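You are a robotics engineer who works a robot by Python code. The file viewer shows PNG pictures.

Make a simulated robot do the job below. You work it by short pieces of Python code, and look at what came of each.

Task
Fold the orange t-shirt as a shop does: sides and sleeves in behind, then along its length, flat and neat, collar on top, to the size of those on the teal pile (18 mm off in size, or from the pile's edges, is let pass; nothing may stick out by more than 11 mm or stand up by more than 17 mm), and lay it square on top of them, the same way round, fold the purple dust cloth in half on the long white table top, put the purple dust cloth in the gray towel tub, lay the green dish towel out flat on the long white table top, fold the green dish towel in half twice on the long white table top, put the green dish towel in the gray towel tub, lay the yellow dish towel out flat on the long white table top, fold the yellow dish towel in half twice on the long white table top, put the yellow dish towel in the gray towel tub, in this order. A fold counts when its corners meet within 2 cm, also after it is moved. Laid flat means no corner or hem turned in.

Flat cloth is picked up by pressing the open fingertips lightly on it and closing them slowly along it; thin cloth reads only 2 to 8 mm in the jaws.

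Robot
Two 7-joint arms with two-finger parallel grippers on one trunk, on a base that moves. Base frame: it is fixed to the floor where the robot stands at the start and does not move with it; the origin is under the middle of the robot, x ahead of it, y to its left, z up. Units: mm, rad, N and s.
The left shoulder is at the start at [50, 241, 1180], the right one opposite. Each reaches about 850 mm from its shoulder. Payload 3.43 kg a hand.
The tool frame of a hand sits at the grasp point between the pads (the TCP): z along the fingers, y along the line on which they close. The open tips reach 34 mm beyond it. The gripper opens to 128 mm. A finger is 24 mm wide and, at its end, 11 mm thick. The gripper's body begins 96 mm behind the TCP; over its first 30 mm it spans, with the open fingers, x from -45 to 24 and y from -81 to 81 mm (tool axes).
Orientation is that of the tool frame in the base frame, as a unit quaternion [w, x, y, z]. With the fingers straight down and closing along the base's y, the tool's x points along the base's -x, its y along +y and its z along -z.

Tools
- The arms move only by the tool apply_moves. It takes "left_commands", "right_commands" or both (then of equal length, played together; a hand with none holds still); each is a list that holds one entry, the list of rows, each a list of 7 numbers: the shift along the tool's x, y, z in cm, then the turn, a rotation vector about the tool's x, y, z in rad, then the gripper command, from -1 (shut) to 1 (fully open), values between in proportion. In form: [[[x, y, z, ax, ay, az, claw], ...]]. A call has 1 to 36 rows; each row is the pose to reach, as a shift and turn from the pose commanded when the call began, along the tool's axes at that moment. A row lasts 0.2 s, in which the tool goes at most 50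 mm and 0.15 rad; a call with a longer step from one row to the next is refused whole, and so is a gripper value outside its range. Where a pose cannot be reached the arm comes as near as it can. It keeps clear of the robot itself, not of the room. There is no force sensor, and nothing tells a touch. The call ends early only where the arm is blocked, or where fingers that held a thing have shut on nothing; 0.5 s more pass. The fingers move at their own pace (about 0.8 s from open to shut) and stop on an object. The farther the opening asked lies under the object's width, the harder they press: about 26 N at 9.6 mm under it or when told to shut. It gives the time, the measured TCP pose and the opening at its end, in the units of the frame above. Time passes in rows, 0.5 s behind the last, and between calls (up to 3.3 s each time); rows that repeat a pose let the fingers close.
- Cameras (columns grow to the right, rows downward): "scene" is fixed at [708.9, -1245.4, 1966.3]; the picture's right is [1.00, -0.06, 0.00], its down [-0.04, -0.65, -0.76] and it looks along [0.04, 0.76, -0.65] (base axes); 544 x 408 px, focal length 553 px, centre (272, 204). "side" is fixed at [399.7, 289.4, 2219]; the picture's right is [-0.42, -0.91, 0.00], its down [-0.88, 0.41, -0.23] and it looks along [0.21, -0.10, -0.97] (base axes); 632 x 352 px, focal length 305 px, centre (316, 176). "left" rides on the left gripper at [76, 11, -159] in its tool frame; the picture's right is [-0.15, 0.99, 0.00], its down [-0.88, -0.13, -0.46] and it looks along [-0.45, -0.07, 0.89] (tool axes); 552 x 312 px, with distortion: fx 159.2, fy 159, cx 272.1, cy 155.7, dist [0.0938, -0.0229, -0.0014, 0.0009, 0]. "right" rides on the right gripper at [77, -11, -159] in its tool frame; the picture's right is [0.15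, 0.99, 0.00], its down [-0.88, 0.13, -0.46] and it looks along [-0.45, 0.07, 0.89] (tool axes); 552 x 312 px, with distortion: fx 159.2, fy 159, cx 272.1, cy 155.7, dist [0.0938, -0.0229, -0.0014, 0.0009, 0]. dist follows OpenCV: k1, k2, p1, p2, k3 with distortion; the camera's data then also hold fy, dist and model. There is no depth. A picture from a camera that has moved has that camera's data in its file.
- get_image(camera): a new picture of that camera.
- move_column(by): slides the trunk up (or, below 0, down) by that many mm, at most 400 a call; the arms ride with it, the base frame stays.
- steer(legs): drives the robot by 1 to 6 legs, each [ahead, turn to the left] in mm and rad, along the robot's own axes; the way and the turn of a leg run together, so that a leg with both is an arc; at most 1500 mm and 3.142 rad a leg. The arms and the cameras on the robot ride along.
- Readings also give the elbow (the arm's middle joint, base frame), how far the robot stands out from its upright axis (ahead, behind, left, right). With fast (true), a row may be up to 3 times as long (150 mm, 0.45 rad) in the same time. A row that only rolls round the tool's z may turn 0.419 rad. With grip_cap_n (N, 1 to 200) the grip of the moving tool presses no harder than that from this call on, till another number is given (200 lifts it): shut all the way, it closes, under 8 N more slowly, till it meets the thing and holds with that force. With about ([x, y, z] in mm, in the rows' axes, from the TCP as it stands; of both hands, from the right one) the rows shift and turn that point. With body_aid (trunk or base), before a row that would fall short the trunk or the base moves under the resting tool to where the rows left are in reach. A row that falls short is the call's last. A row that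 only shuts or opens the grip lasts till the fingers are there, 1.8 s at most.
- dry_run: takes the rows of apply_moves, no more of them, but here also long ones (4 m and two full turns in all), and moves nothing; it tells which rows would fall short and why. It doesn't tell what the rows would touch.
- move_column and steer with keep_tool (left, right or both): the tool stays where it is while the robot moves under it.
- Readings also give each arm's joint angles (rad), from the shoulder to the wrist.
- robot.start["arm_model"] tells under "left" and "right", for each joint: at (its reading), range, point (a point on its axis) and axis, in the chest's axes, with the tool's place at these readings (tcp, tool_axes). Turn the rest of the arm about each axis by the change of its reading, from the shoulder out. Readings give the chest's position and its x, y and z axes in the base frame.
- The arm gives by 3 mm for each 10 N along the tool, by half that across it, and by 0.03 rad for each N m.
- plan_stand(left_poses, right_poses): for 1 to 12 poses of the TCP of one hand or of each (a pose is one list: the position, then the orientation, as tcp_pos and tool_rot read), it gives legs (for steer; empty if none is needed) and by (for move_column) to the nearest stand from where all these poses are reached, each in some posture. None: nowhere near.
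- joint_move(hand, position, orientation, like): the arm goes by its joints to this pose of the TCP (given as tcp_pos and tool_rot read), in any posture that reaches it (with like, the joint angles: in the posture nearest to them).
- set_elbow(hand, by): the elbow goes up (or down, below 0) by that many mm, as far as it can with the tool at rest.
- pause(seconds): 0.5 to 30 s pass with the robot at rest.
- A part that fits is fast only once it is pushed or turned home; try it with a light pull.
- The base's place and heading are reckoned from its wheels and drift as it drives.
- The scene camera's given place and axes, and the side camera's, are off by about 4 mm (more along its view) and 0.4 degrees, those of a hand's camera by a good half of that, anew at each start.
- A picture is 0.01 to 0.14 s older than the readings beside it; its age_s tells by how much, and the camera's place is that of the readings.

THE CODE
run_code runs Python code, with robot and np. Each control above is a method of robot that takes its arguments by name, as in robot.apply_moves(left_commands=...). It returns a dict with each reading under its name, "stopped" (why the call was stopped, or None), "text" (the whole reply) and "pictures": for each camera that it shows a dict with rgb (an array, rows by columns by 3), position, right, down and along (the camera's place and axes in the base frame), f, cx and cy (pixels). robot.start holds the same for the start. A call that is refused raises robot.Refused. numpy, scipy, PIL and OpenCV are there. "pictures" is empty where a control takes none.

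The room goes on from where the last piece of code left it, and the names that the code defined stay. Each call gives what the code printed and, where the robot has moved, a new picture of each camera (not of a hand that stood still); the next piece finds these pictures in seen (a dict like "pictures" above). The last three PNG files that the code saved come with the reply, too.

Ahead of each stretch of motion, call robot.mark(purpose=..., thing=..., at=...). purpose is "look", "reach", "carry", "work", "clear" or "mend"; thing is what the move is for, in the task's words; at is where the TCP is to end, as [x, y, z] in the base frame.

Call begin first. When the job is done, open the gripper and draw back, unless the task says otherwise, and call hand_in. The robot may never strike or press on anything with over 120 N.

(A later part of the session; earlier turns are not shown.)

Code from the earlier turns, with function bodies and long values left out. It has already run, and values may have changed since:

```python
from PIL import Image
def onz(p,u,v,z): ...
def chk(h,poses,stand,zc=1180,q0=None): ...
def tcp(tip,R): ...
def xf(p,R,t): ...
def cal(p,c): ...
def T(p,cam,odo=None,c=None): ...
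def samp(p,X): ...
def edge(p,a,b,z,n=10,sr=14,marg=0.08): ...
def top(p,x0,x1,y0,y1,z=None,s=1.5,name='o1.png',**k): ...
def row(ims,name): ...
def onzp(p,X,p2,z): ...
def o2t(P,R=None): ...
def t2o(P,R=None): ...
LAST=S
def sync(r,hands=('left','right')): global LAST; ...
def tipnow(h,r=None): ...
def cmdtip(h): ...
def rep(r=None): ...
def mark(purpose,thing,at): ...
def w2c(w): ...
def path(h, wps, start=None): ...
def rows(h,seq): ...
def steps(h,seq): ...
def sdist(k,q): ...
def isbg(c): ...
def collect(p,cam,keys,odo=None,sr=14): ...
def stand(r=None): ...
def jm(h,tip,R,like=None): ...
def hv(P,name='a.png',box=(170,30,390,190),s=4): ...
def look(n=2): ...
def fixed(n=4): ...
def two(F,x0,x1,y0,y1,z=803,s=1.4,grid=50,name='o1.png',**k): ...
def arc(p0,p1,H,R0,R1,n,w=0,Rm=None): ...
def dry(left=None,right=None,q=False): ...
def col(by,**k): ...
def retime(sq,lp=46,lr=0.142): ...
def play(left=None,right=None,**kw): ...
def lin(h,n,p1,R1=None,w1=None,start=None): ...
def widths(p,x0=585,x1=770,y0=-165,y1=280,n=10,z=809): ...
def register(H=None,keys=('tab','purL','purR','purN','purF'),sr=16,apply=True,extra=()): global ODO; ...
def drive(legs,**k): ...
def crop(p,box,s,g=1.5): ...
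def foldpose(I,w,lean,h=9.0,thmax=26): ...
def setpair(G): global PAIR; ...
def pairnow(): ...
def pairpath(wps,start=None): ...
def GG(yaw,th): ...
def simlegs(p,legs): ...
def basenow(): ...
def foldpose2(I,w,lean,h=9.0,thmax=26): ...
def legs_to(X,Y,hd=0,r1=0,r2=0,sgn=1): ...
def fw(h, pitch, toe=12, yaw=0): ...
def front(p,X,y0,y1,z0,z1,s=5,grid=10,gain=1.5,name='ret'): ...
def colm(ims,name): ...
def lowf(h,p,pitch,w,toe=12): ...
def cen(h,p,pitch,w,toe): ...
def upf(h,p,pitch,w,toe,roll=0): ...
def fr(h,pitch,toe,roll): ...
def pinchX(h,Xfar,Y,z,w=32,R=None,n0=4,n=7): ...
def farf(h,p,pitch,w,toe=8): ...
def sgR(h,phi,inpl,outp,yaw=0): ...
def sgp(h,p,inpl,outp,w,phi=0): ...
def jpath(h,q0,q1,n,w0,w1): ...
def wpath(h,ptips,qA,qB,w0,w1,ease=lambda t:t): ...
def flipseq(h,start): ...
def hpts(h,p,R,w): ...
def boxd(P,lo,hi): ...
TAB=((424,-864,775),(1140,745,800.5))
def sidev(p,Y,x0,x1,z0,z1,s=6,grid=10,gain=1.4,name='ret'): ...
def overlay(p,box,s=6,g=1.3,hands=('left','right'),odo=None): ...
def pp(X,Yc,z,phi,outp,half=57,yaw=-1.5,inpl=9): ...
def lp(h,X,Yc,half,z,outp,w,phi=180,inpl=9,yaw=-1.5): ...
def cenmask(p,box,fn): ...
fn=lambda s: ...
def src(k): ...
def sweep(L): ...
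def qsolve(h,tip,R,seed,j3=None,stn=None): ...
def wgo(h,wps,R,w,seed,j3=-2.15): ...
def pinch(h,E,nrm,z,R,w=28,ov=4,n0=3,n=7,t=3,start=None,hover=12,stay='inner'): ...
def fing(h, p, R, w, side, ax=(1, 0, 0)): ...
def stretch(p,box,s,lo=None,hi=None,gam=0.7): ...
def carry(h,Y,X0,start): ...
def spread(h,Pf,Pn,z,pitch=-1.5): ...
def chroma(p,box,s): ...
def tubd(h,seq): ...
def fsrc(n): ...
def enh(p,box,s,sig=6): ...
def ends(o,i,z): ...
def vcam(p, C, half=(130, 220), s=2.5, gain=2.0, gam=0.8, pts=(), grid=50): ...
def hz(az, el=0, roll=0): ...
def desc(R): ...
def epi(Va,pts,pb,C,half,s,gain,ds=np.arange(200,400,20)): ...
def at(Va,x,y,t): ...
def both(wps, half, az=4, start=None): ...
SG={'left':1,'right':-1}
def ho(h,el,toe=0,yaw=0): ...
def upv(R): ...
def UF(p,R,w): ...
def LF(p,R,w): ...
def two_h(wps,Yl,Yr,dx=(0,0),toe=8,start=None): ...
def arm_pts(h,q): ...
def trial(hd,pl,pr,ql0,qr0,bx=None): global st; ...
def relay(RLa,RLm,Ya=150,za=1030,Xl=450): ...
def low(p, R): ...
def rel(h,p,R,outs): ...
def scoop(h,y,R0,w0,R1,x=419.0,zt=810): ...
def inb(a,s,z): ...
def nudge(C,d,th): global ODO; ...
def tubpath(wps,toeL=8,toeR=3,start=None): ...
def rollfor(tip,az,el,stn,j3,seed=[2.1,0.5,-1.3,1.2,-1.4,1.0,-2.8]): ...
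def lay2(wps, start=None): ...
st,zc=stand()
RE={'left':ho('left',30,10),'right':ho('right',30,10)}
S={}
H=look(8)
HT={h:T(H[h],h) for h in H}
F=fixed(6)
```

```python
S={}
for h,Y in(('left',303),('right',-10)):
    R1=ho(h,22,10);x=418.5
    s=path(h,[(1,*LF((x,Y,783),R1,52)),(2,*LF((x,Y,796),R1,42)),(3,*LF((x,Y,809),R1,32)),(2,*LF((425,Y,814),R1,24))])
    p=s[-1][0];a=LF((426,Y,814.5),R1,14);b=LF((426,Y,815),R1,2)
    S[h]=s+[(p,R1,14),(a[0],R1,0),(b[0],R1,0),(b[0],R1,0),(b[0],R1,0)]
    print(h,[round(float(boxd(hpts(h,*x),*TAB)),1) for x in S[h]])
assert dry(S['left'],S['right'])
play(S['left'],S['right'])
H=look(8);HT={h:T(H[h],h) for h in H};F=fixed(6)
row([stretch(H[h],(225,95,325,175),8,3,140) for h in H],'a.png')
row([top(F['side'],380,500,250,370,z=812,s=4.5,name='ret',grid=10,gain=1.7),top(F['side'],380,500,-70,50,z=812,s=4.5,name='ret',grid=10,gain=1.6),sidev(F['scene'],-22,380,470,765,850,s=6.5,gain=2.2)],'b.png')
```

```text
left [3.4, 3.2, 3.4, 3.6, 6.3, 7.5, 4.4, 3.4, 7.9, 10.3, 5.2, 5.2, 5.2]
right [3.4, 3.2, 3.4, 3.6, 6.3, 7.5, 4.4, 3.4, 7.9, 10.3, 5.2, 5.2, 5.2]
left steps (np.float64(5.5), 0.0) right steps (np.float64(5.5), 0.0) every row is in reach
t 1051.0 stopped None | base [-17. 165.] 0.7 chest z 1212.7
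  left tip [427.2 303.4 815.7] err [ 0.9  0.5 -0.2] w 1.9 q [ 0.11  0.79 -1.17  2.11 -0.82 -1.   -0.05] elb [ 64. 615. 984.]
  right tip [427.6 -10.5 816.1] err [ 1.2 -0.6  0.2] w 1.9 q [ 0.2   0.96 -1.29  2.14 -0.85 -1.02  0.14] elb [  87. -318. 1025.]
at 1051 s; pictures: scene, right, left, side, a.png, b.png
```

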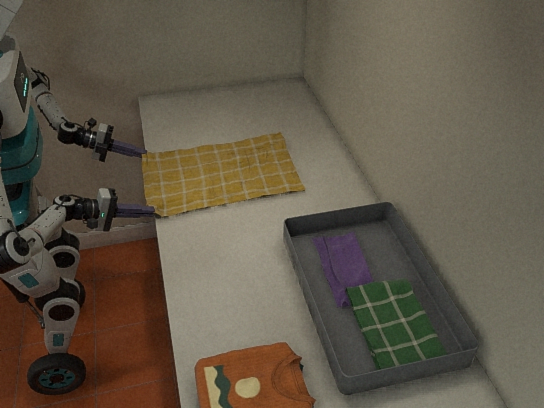

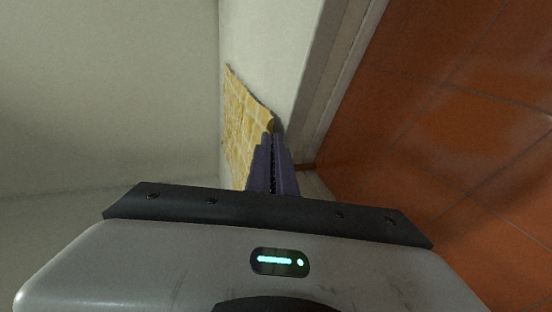

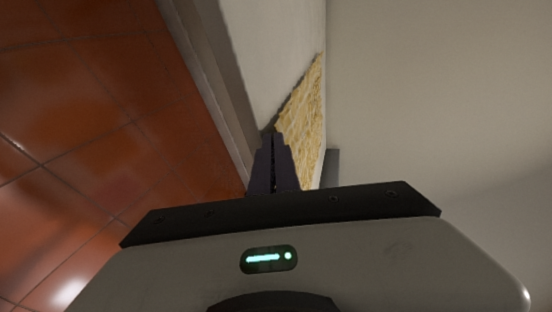

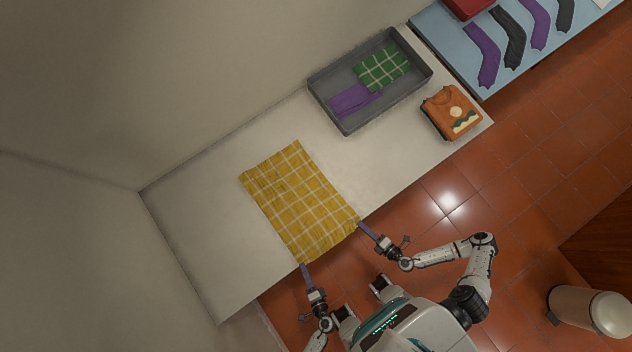

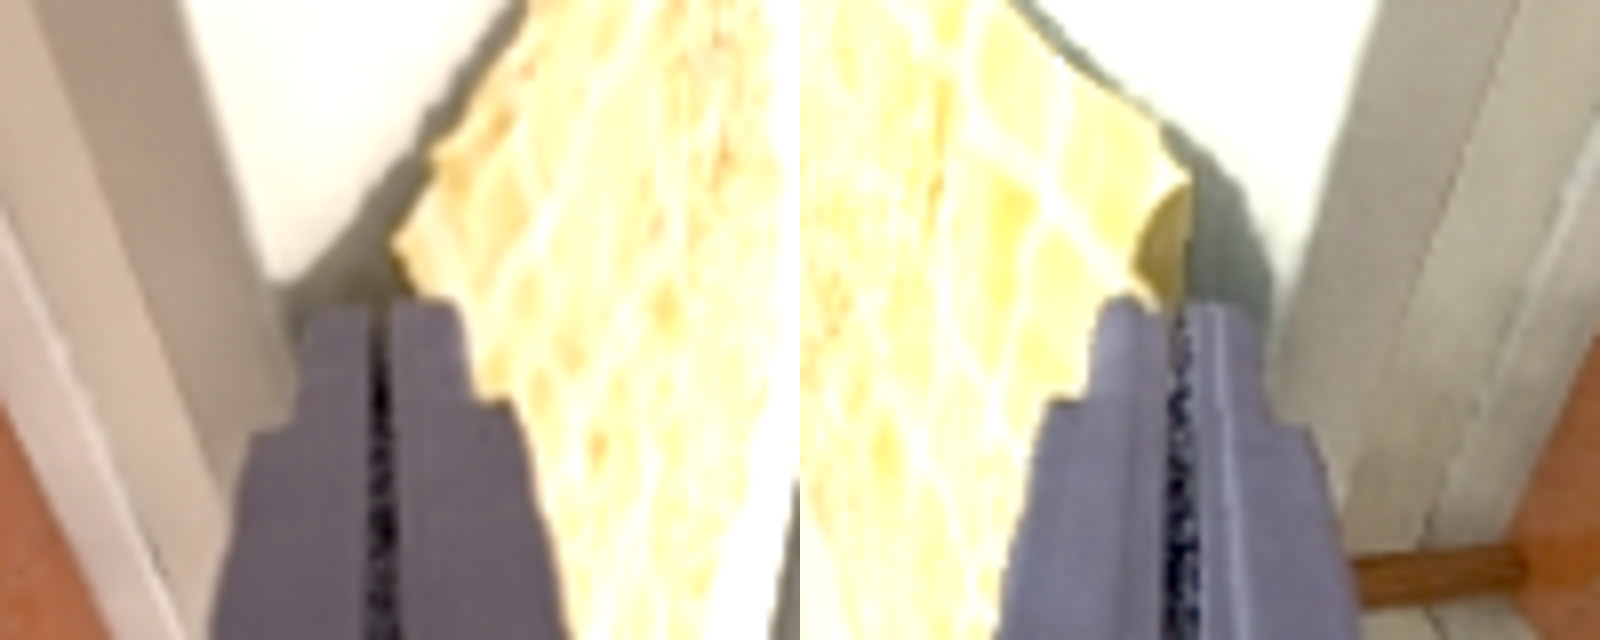

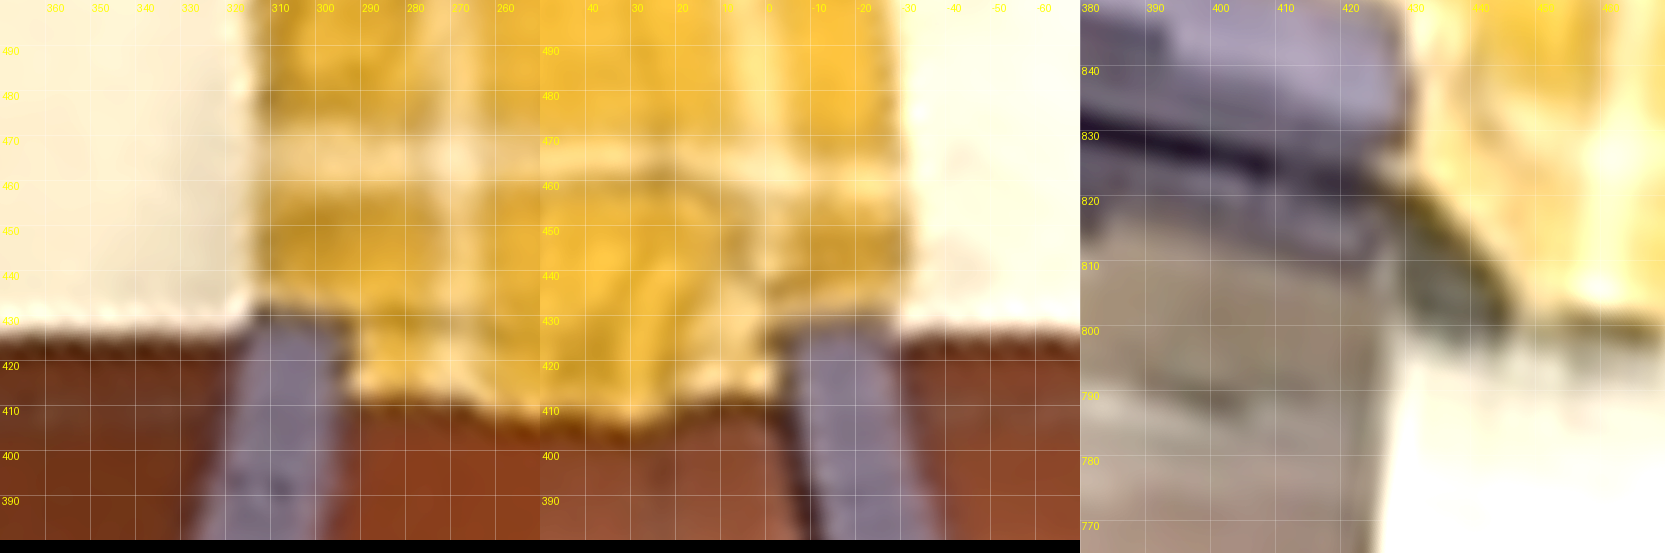

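```python
S=two_h([(4,455,880,32),(6,480,1040,46),(6,470,1220,54),(5,448,1320,56),(3,440,1345,56)],303,-10,dx=(0,0),toe=9)
st,zc=stand()
for h in S: _=chk(h,[(tcp(*x[:2]),x[1]) for x in S[h][1::3]],st,zc,LAST[h+'_joint angles'])
print(dry(S['left'],S['right']))
```

```text
left [408. 308. 853.] err 0.0 0.0 q [ 0.18  0.8  -1.14  2.2  -0.6  -1.06 -0.2 ] elb [ 80. 618. 990.]
left [433. 307. 921.] err 0.0 0.0 q [ 0.42  0.78 -1.04  2.36 -0.09 -1.32 -0.46] elb [ 134.  614. 1004.]
left [ 451.  307. 1005.] err 0.0 0.0 q [ 0.7   0.68 -0.87  2.39  0.38 -1.64 -0.6 ] elb [ 202.  593. 1030.]
left [ 457.  307. 1095.] err 0.1 0.0 q [ 1.02  0.58 -0.75  2.31  0.76 -1.92 -0.6 ] elb [ 267.  568. 1086.]
left [ 454.  306. 1192.] err 0.1 0.0 q [ 1.48  0.6  -0.85  2.12  1.18 -1.96 -0.5 ] elb [ 296.  572. 1202.]
left [ 447.  306. 1272.] err 0.1 0.0 q [ 1.79  0.58 -0.93  1.92  1.42 -1.97 -0.51] elb [ 290.  567. 1283.]
left [ 433.  306. 1334.] err 0.1 0.0 q [ 2.04  0.56 -1.03  1.74  1.58 -1.96 -0.55] elb [ 269.  561. 1344.]
left [ 423.  306. 1369.] err 0.1 0.0 q [ 2.19  0.56 -1.13  1.64  1.68 -1.94 -0.58] elb [ 249.  558. 1378.]
right [408. -15. 853.] err 0.0 0.0 q [ 0.27  0.99 -1.25  2.24 -0.62 -1.05 -0.01] elb [  99. -323. 1035.]
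right [433. -14. 921.] err 0.0 0.0 q [ 0.52  1.02 -1.15  2.4  -0.06 -1.21 -0.29] elb [ 139. -328. 1062.]
right [ 451.  -14. 1005.] err 0.1 0.0 q [ 0.83  0.97 -0.99  2.45  0.5  -1.46 -0.46] elb [ 188. -320. 1094.]
right [ 457.  -14. 1095.] err 0.0 0.0 q [ 1.13  0.87 -0.85  2.36  0.93 -1.71 -0.53] elb [ 239. -300. 1135.]
right [ 454.  -13. 1192.] err 0.1 0.0 q [ 1.47  0.77 -0.82  2.17  1.26 -1.9  -0.55] elb [ 274. -278. 1204.]
right [ 447.  -13. 1272.] err 0.1 0.0 q [ 1.78  0.73 -0.91  1.96  1.46 -1.96 -0.57] elb [ 276. -266. 1276.]
right [ 433.  -13. 1334.] err 0.1 0.0 q [ 2.04  0.7  -1.03  1.79  1.62 -1.97 -0.61] elb [ 259. -258. 1334.]
right [ 423.  -13. 1369.] err 0.1 0.0 q [ 2.2   0.68 -1.13  1.69  1.71 -1.96 -0.64] elb [ 240. -254. 1367.]
left steps (np.float64(32.7), 0.058) right steps (np.float64(32.7), 0.058) every row is in reach
True
at 1051 s; pictures: scene, side
```

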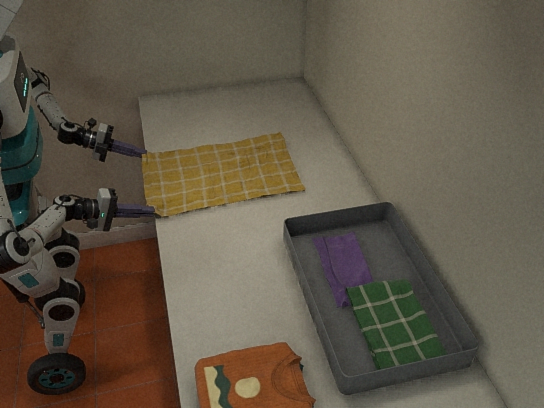

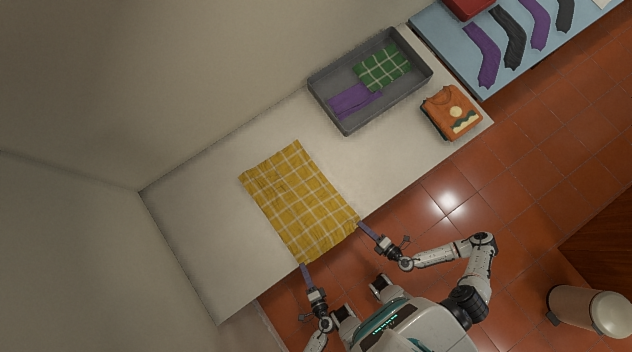

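```python
S=two_h([(4,455,880,30),(6,482,1040,42),(6,470,1220,47),(5,446,1320,49),(4,436,1343,49)],303,-10,dx=(0,0),toe=9)
assert dry(S['left'],S['right'])
mark('work','yellow dish towel first fold',tcp(*S['left'][-1][:2]))
play(S['left'],S['right'])
```

```text
left steps (np.float64(32.5), 0.046) right steps (np.float64(32.5), 0.046) every row is in reach
t 1056.5 stopped None | base [-17. 165.] 0.7 chest z 1213.2
  left tip [ 437.4  302.6 1343. ] err [ 1.4 -0.4 -0. ] w 1.9 q [ 2.28  0.65 -1.24  1.79  1.7  -1.8  -0.53] elb [ 222.  581. 1387.]
  right tip [ 437.   -10.7 1343.2] err [ 1.  -0.7  0.2] w 1.9 q [ 2.29  0.78 -1.23  1.83  1.72 -1.82 -0.6 ] elb [ 212. -278. 1372.]
at 1057 s; pictures: scene, right, left, side
```

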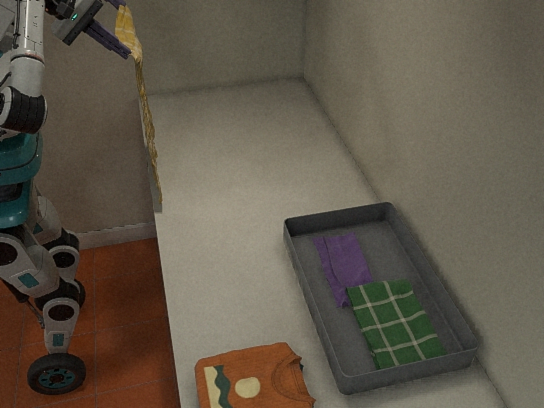

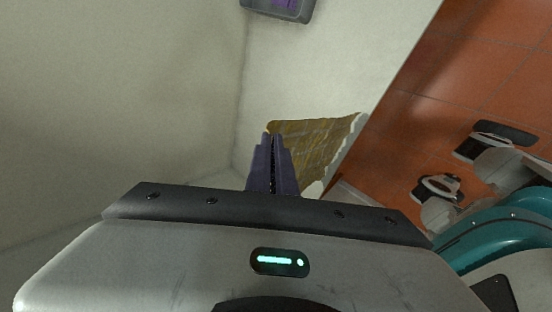

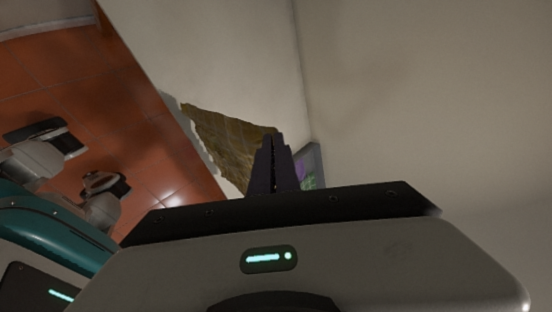

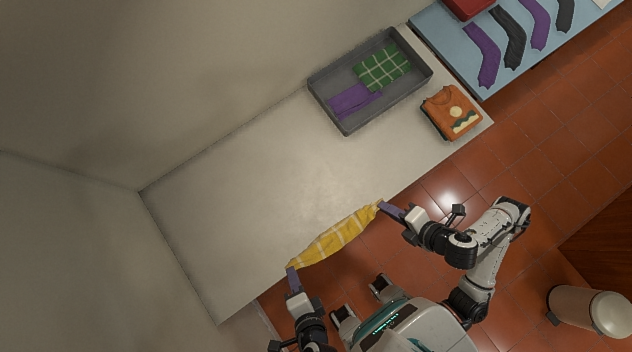

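```python
H=look(16);H=look(6);HT={h:T(H[h],h) for h in H};F=fixed(8);print([H[h].get('sd') for h in H])
C=(440,148,850);V={};ims=[]
for k,p,g in [('left',HT['left'],1.8),('right',HT['right'],1.6),('side',F['side'],1.5),('scene',F['scene'],1.9)]:
    I,px=vcam(p,C,half=(220,110),s=2.1,gain=g);V[k]=px;ims.append(I)
W=Image.new('RGB',(ims[0].width*2,ims[0].height*2))
for i,I in enumerate(ims): W.paste(I,((i%2)*I.width,(i//2)*I.height))
W.save('a.png');print(ims[0].size)
sidev(F['scene'],-22,340,560,770,1380,s=1.7,grid=20,gain=2.2).save('b.png')
```

```text
[np.float64(2.1934292219377935), np.float64(3.569975398519619)]
(924, 462)
at 1058 s; pictures: a.png, b.png
```

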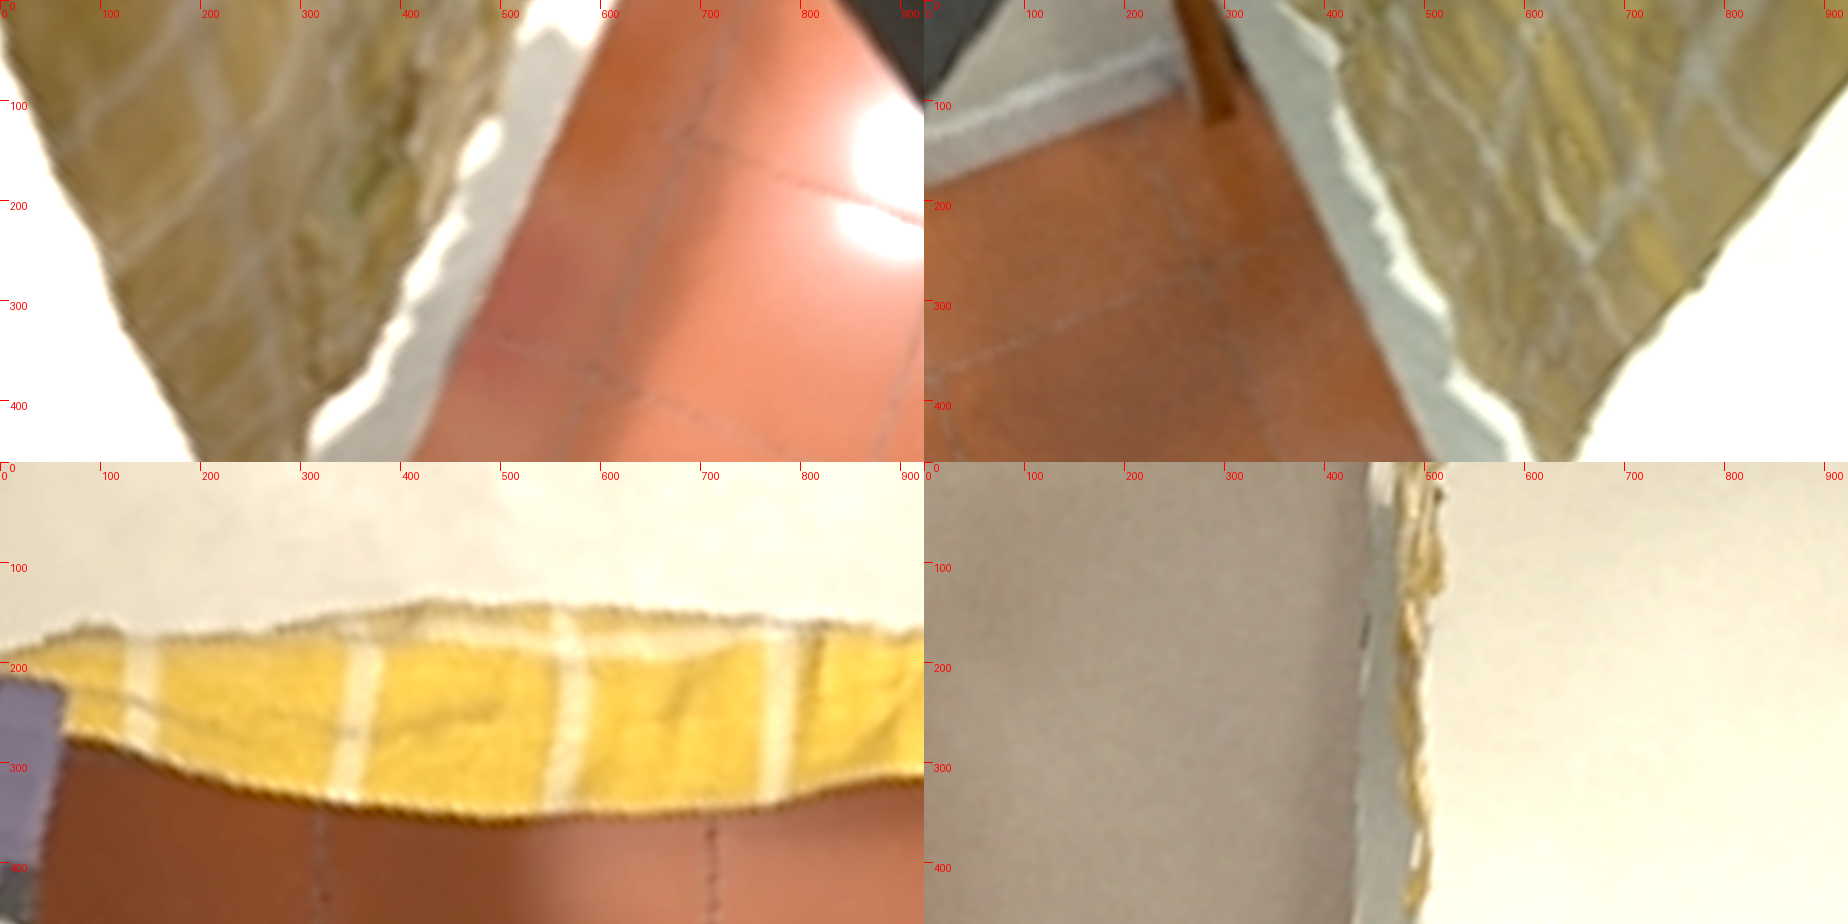

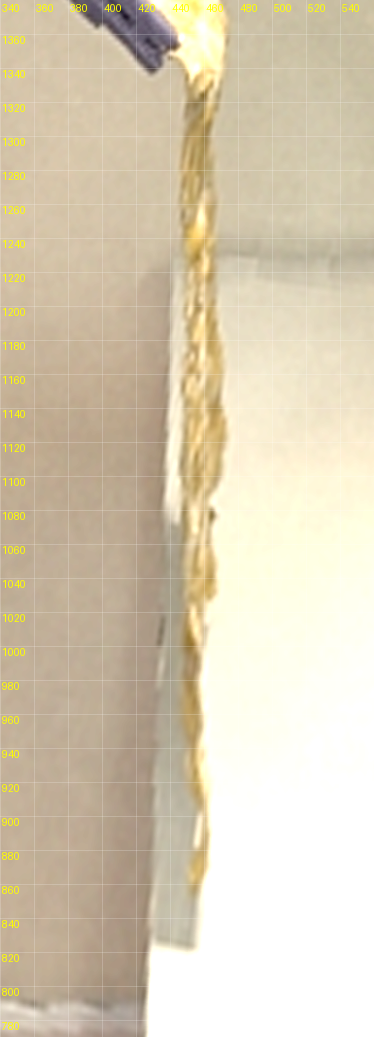

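```python
H=look(20);HT={h:T(H[h],h) for h in H}
V={};ims=[]
for k,p,g,C in [('left',HT['left'],2.2,(455,300,850)),('right',HT['right'],1.6,(455,0,850)),('scene',F['scene'],1.9,(455,0,860))]:
    I,px=vcam(p,C,half=(70,70),s=4.4,gain=g);V[k]=px;ims.append(I)
row(ims,'a.png')
print([onz(HT['left'],181,104,z).round() for z in(835,845,855)],[onz(HT['right'],358,113,z).round() for z in(835,845,855)])
```

```text
[array([460., 327., 835.]), array([458., 328., 845.]), array([456., 330., 855.])] [array([458.,   3., 835.]), array([456.,   2., 845.]), array([454.,  -0., 855.])]
at 1058 s; pictures: a.png
```

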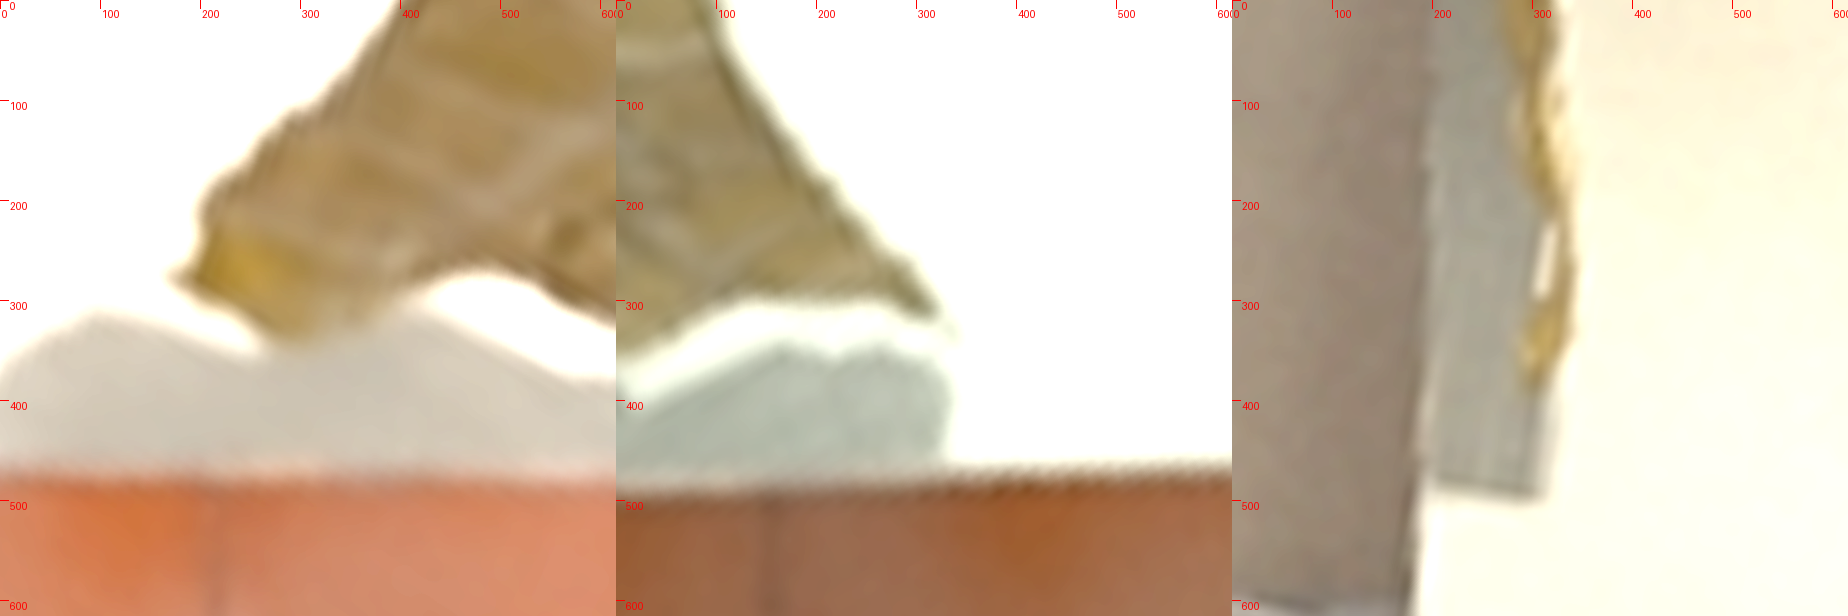

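```python
X0=414
S=two_h([(5,X0,1303,49),(3,X0+28,1283,50),(2,X0+64,1264,50),(3,X0+122,1218,52),(3,X0+176,1168,53),(3,X0+246,1098,54),(5,X0+310,1036,54)],303,-10,toe=9)
assert dry(S['left'],S['right'])
play(S['left'],S['right'])
H=look(6);HT={h:T(H[h],h) for h in H};F=fixed(8)
two(F,380,800,-80,400,z=802,s=1.8,name='a.png',gain=1.7)
row([top(HT['left'],400,560,240,380,z=802,s=5,name='ret',grid=10,gain=2.2),top(HT['right'],400,560,-70,70,z=802,s=5,name='ret',grid=10,gain=1.7)],'b.png')
```

```text
left steps (np.float64(36.2), 0.015) right steps (np.float64(36.2), 0.015) every row is in reach
t 1063.2 stopped None | base [-17. 165.] 0.7 chest z 1212.9
  left tip [ 725.2  303.1 1036.2] err [1.2 0.1 0.2] w 1.9 q [ 1.65  0.38 -1.57  1.09  1.26 -1.1  -0.95] elb [ 327.  507. 1235.]
  right tip [ 724.7  -10.6 1036.2] err [ 0.7 -0.6  0.2] w 1.9 q [ 1.62  0.51 -1.53  1.17  1.26 -1.1  -0.99] elb [ 321. -206. 1229.]
at 1064 s; pictures: scene, right, left, side, a.png, b.png
```

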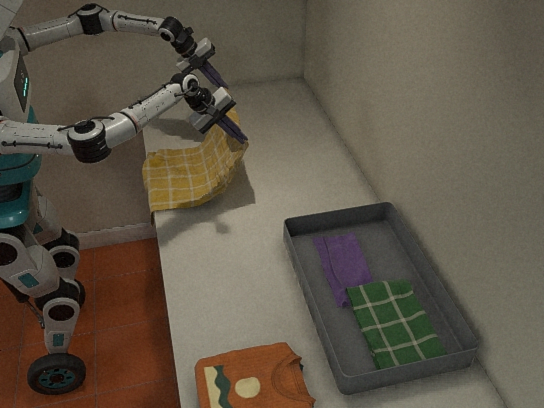

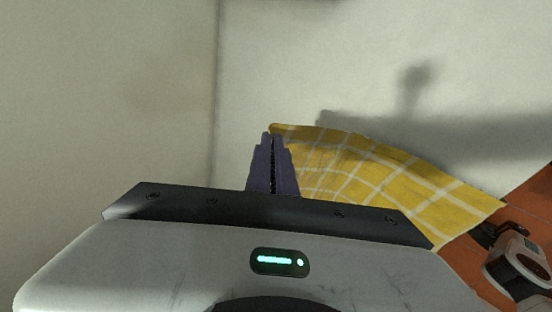

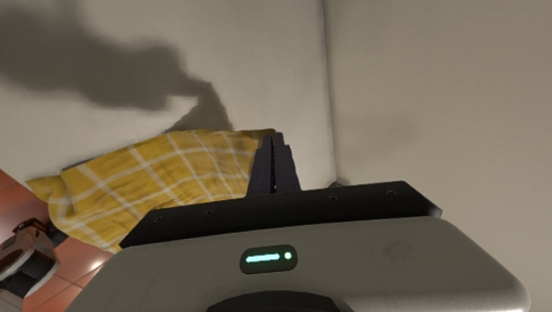

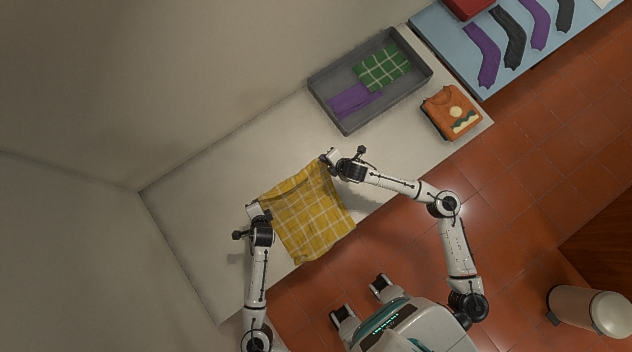

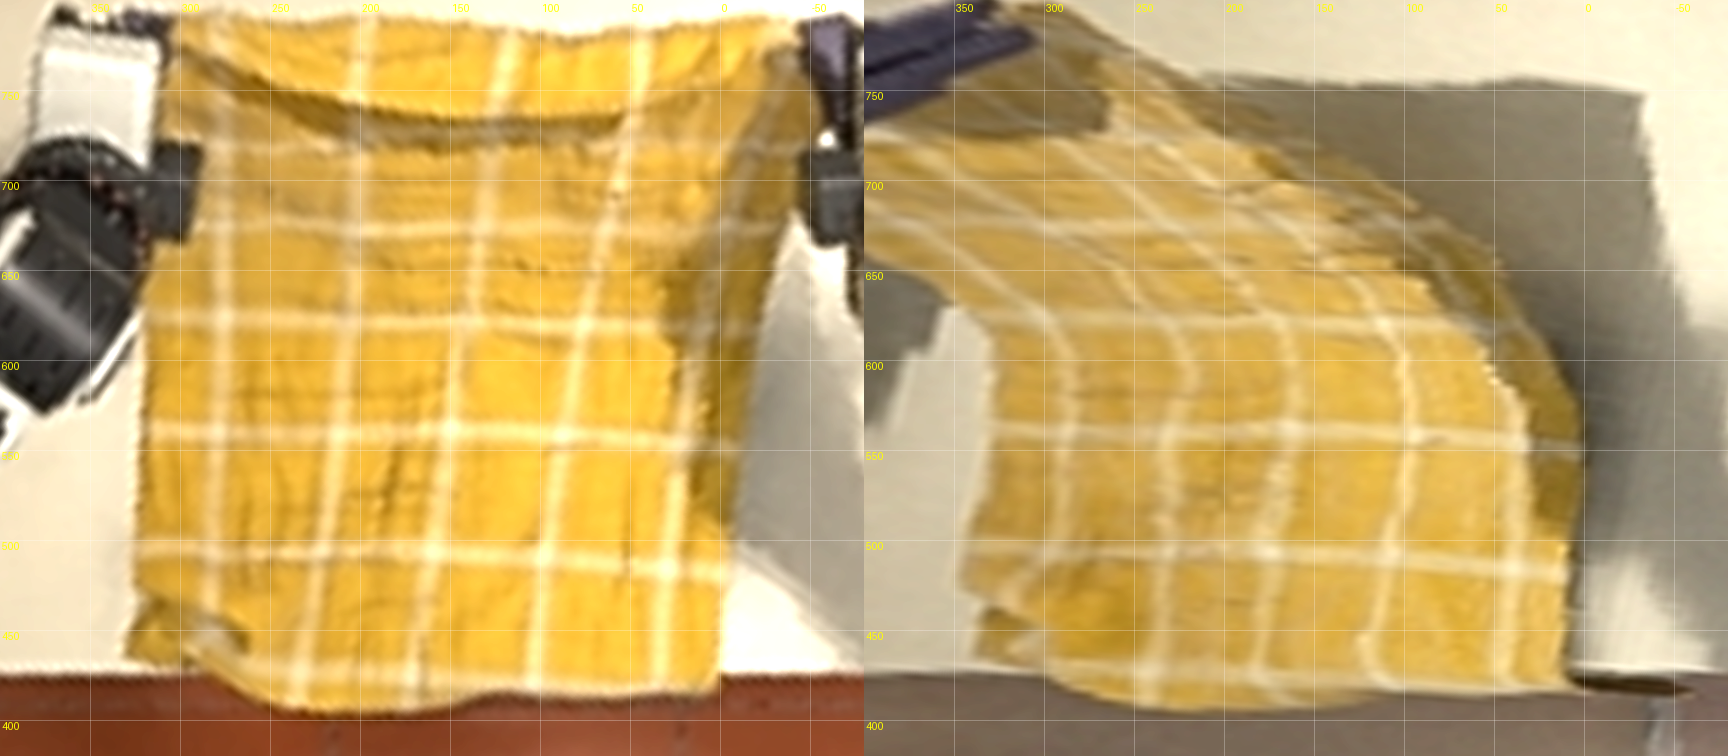

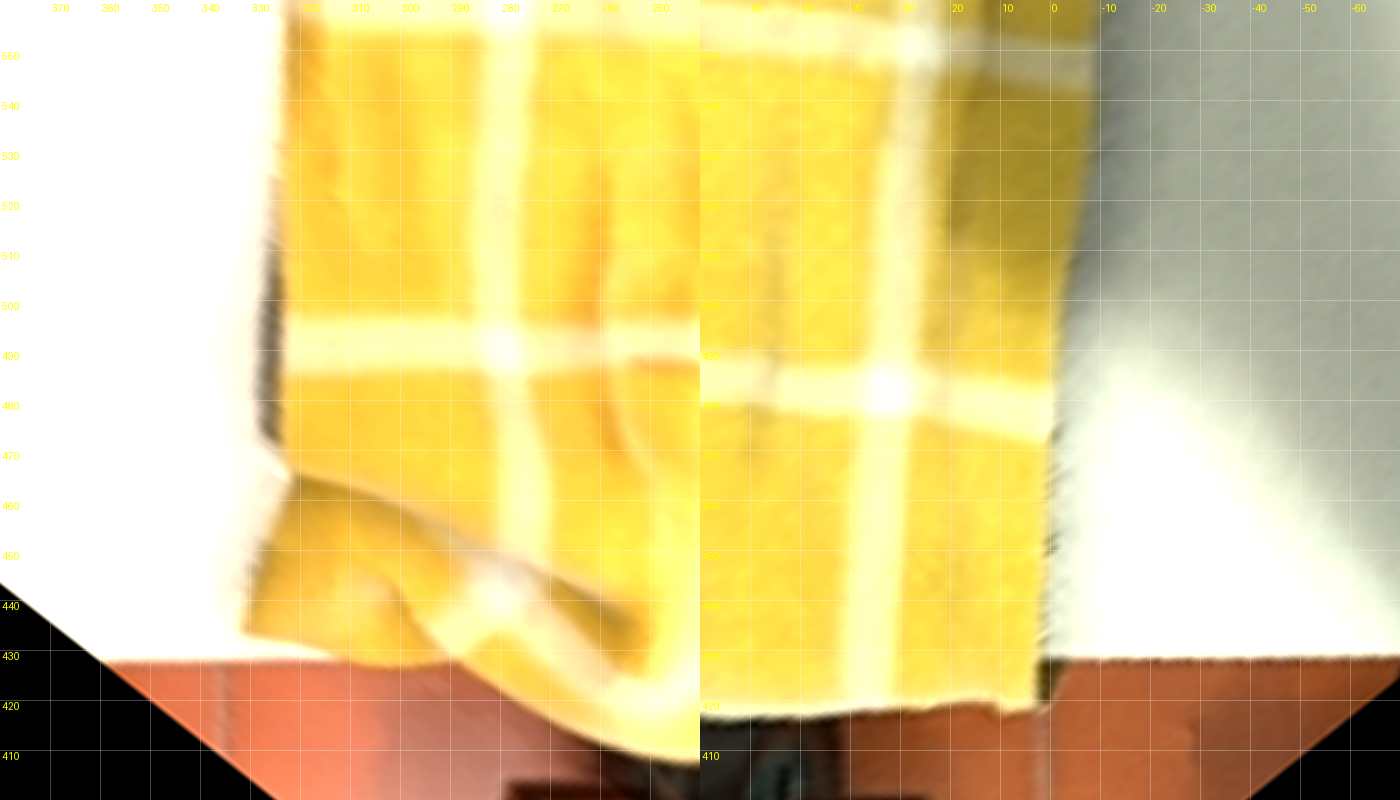

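```python
S=two_h([(7,772,1060,44)],303,-10,toe=8)
assert dry(S['left'],S['right'])
mark('mend','yellow dish towel first fold',tcp(*S['left'][-1][:2]))
play(S['left'],S['right'])
H=look(6);HT={h:T(H[h],h) for h in H};F=fixed(8)
two(F,380,800,-80,400,z=802,s=1.8,name='a.png',gain=1.7)
row([top(HT['left'],400,560,240,380,z=802,s=5,name='ret',grid=10,gain=2.0),top(HT['right'],400,560,-70,70,z=802,s=5,name='ret',grid=10,gain=1.6)],'b.png')
```

```text
left steps (np.float64(10.2), 0.037) right steps (np.float64(10.2), 0.037) every row is in reach
t 1065.5 stopped None | base [-17. 165.] 0.7 chest z 1213.0
  left tip [ 772.7  302.5 1059.7] err [ 0.7 -0.5 -0.3] w 1.9 q [ 1.63  0.34 -1.56  1.    1.15 -0.94 -0.92] elb [ 331.  496. 1230.]
  right tip [ 772.9  -10.3 1060.1] err [ 0.9 -0.3  0.1] w 1.9 q [ 1.62  0.48 -1.54  1.08  1.16 -0.94 -0.96] elb [ 325. -195. 1228.]
at 1066 s; pictures: scene, right, left, side, a.png, b.png
```

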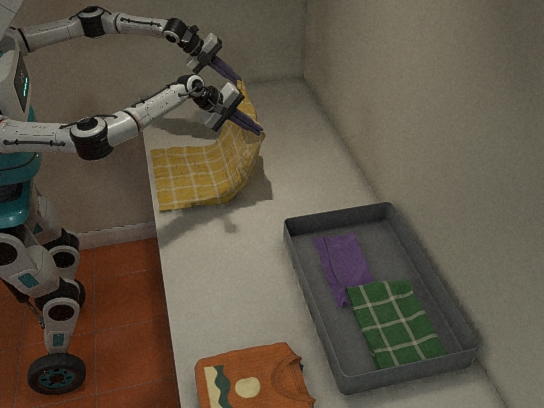

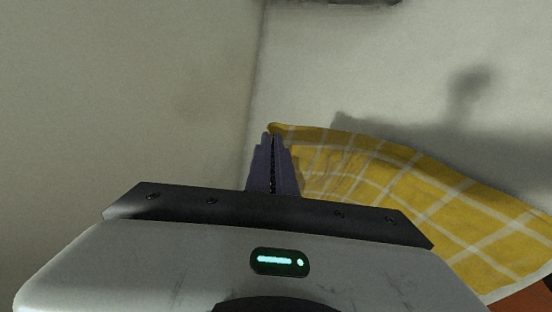

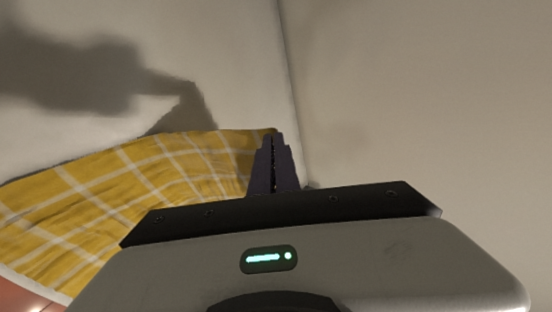

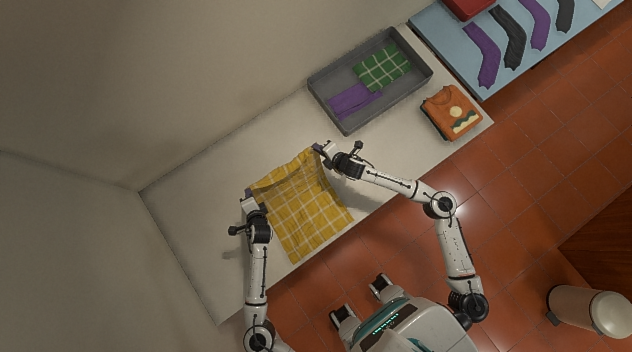

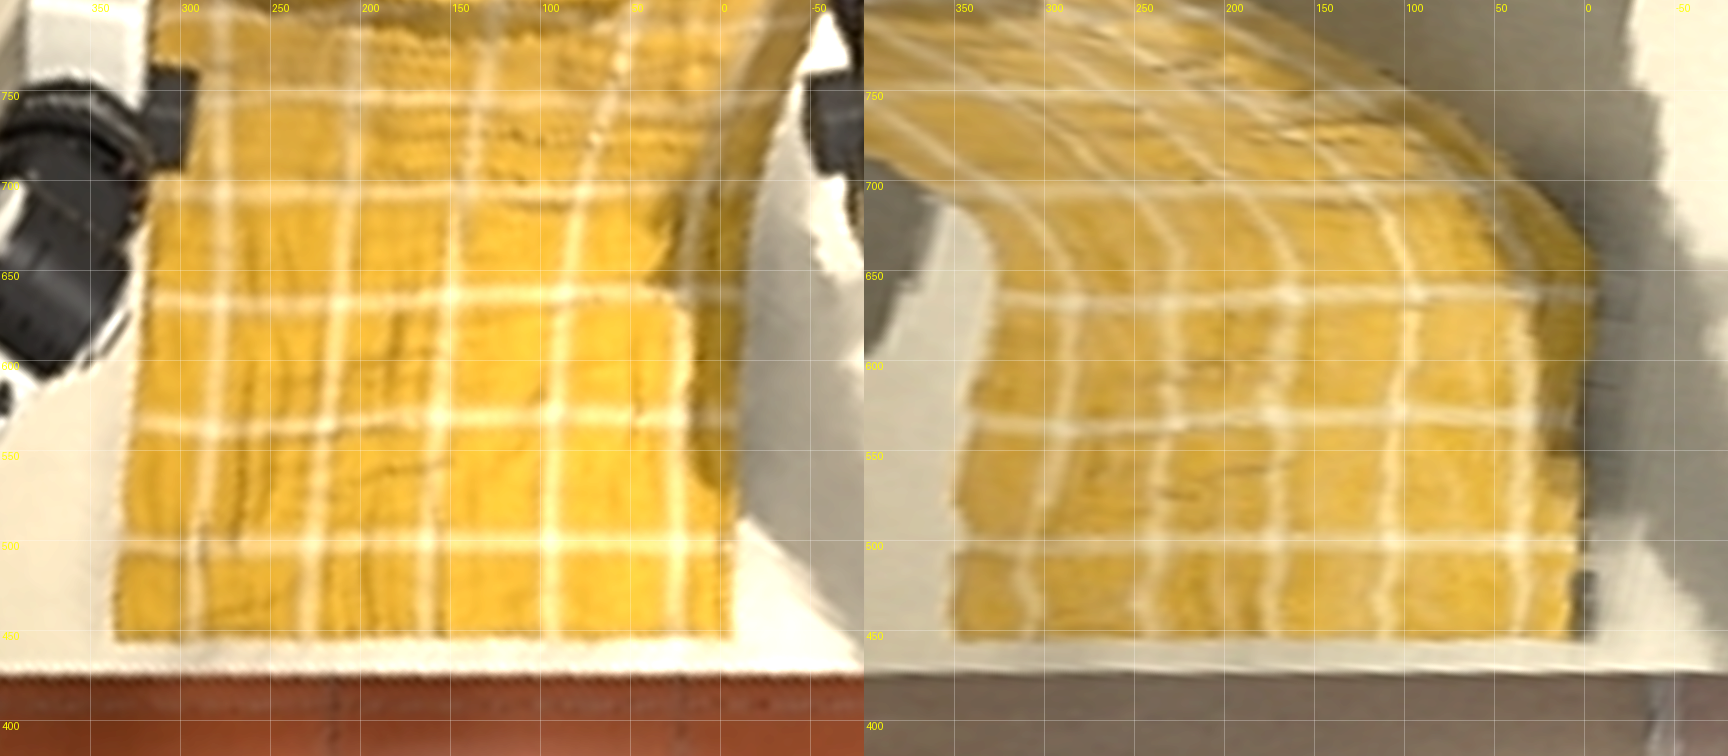

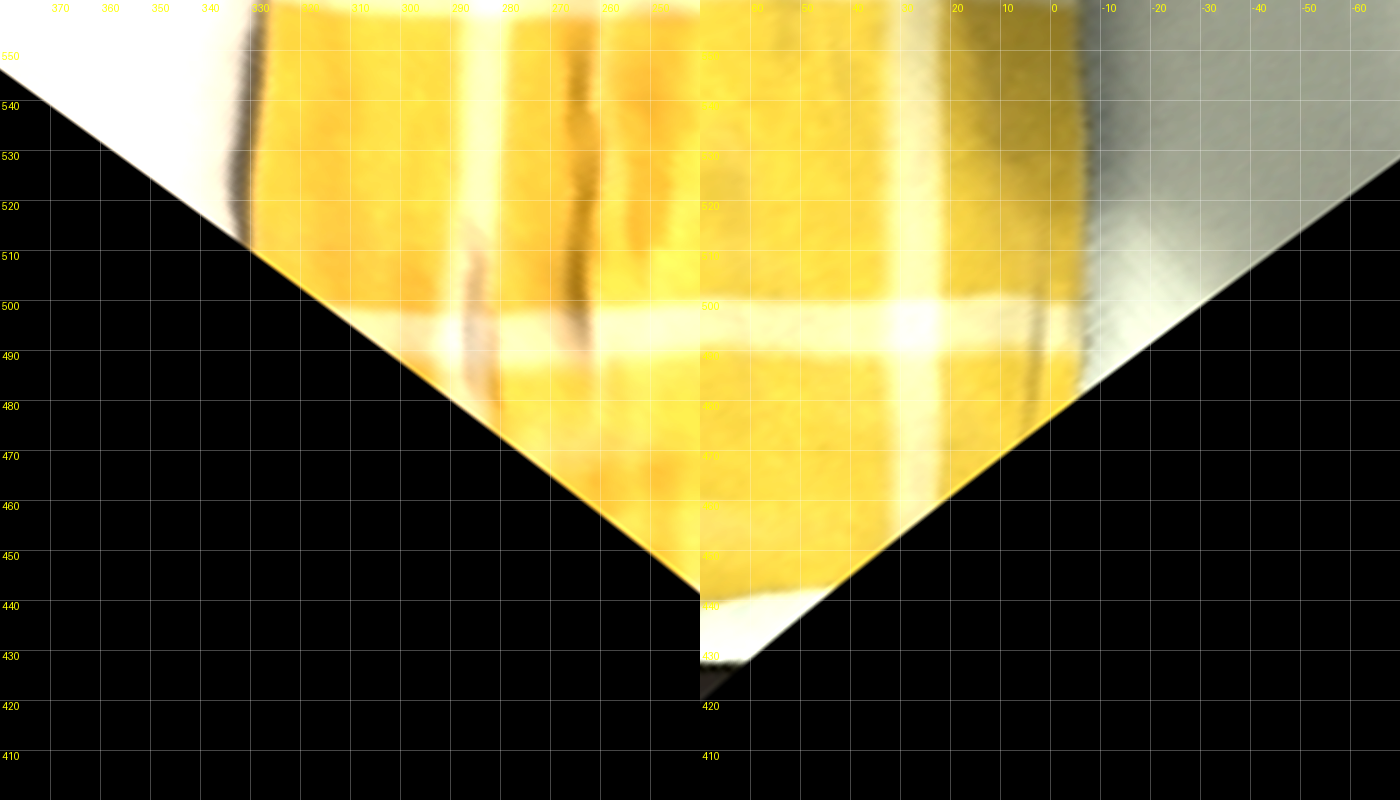

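```python
S={}
for h,Y,X1 in(('left',323,462),('right',9,462)):
    Y0=cmdtip(h)[0][1]
    S[h]=path(h,[(3,(750,Y0,1020),ho(h,48,8),0),(3,(698,Y0+(Y-Y0)*0.25,980),ho(h,50,8),0),(4,(X1+130,Y0+(Y-Y0)*0.75,906),ho(h,48,8),0),(3,(X1+50,Y,850),ho(h,43,8),0),(2,(X1+16,Y,827),ho(h,40,8),0),(2,(X1,Y,818),ho(h,38,8),0)])
    print(h,[round(float(boxd(hpts(h,*x),*TAB)),1) for x in S[h]][-6:])
assert dry(S['left'],S['right'])
mark('work','yellow dish towel first fold',tcp(*S['left'][-1][:2]))
play(S['left'],S['right'])
H=look(6);HT={h:T(H[h],h) for h in H};F=fixed(8)
two(F,380,800,-80,400,z=804,s=1.8,name='a.png',gain=1.7)
row([top(HT['left'],415,515,290,370,z=803,s=8,name='ret',grid=10,gain=2.4),top(HT['right'],415,515,-40,40,z=803,s=8,name='ret',grid=10,gain=1.9)],'b.png')
row([stretch(H[h],(215,85,335,185),7,3,140) for h in H],'c.png')
```

```text
left [58.3, 41.5, 27.9, 18.1, 11.8, 8.8]
right [58.3, 41.5, 27.9, 18.1, 11.8, 8.8]
left steps (np.float64(35.5), 0.033) right steps (np.float64(35.4), 0.033) every row is in reach
t 1070.1 stopped None | base [-17. 165.] 0.7 chest z 1212.3
  left tip [462.7 323.3 818.5] err [0.7 0.3 0.5] w 1.9 q [ 1.01  0.85 -1.85  2.17 -0.13 -1.2   0.13] elb [ 213.  630. 1092.]
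  right tip [462.4   9.1 818.2] err [0.4 0.1 0.2] w 1.9 q [ 0.99  0.88 -1.84  2.18 -0.15 -1.22  0.14] elb [ 218. -299. 1091.]
at 1070 s; pictures: scene, right, left, side, a.png, b.png, c.png
```

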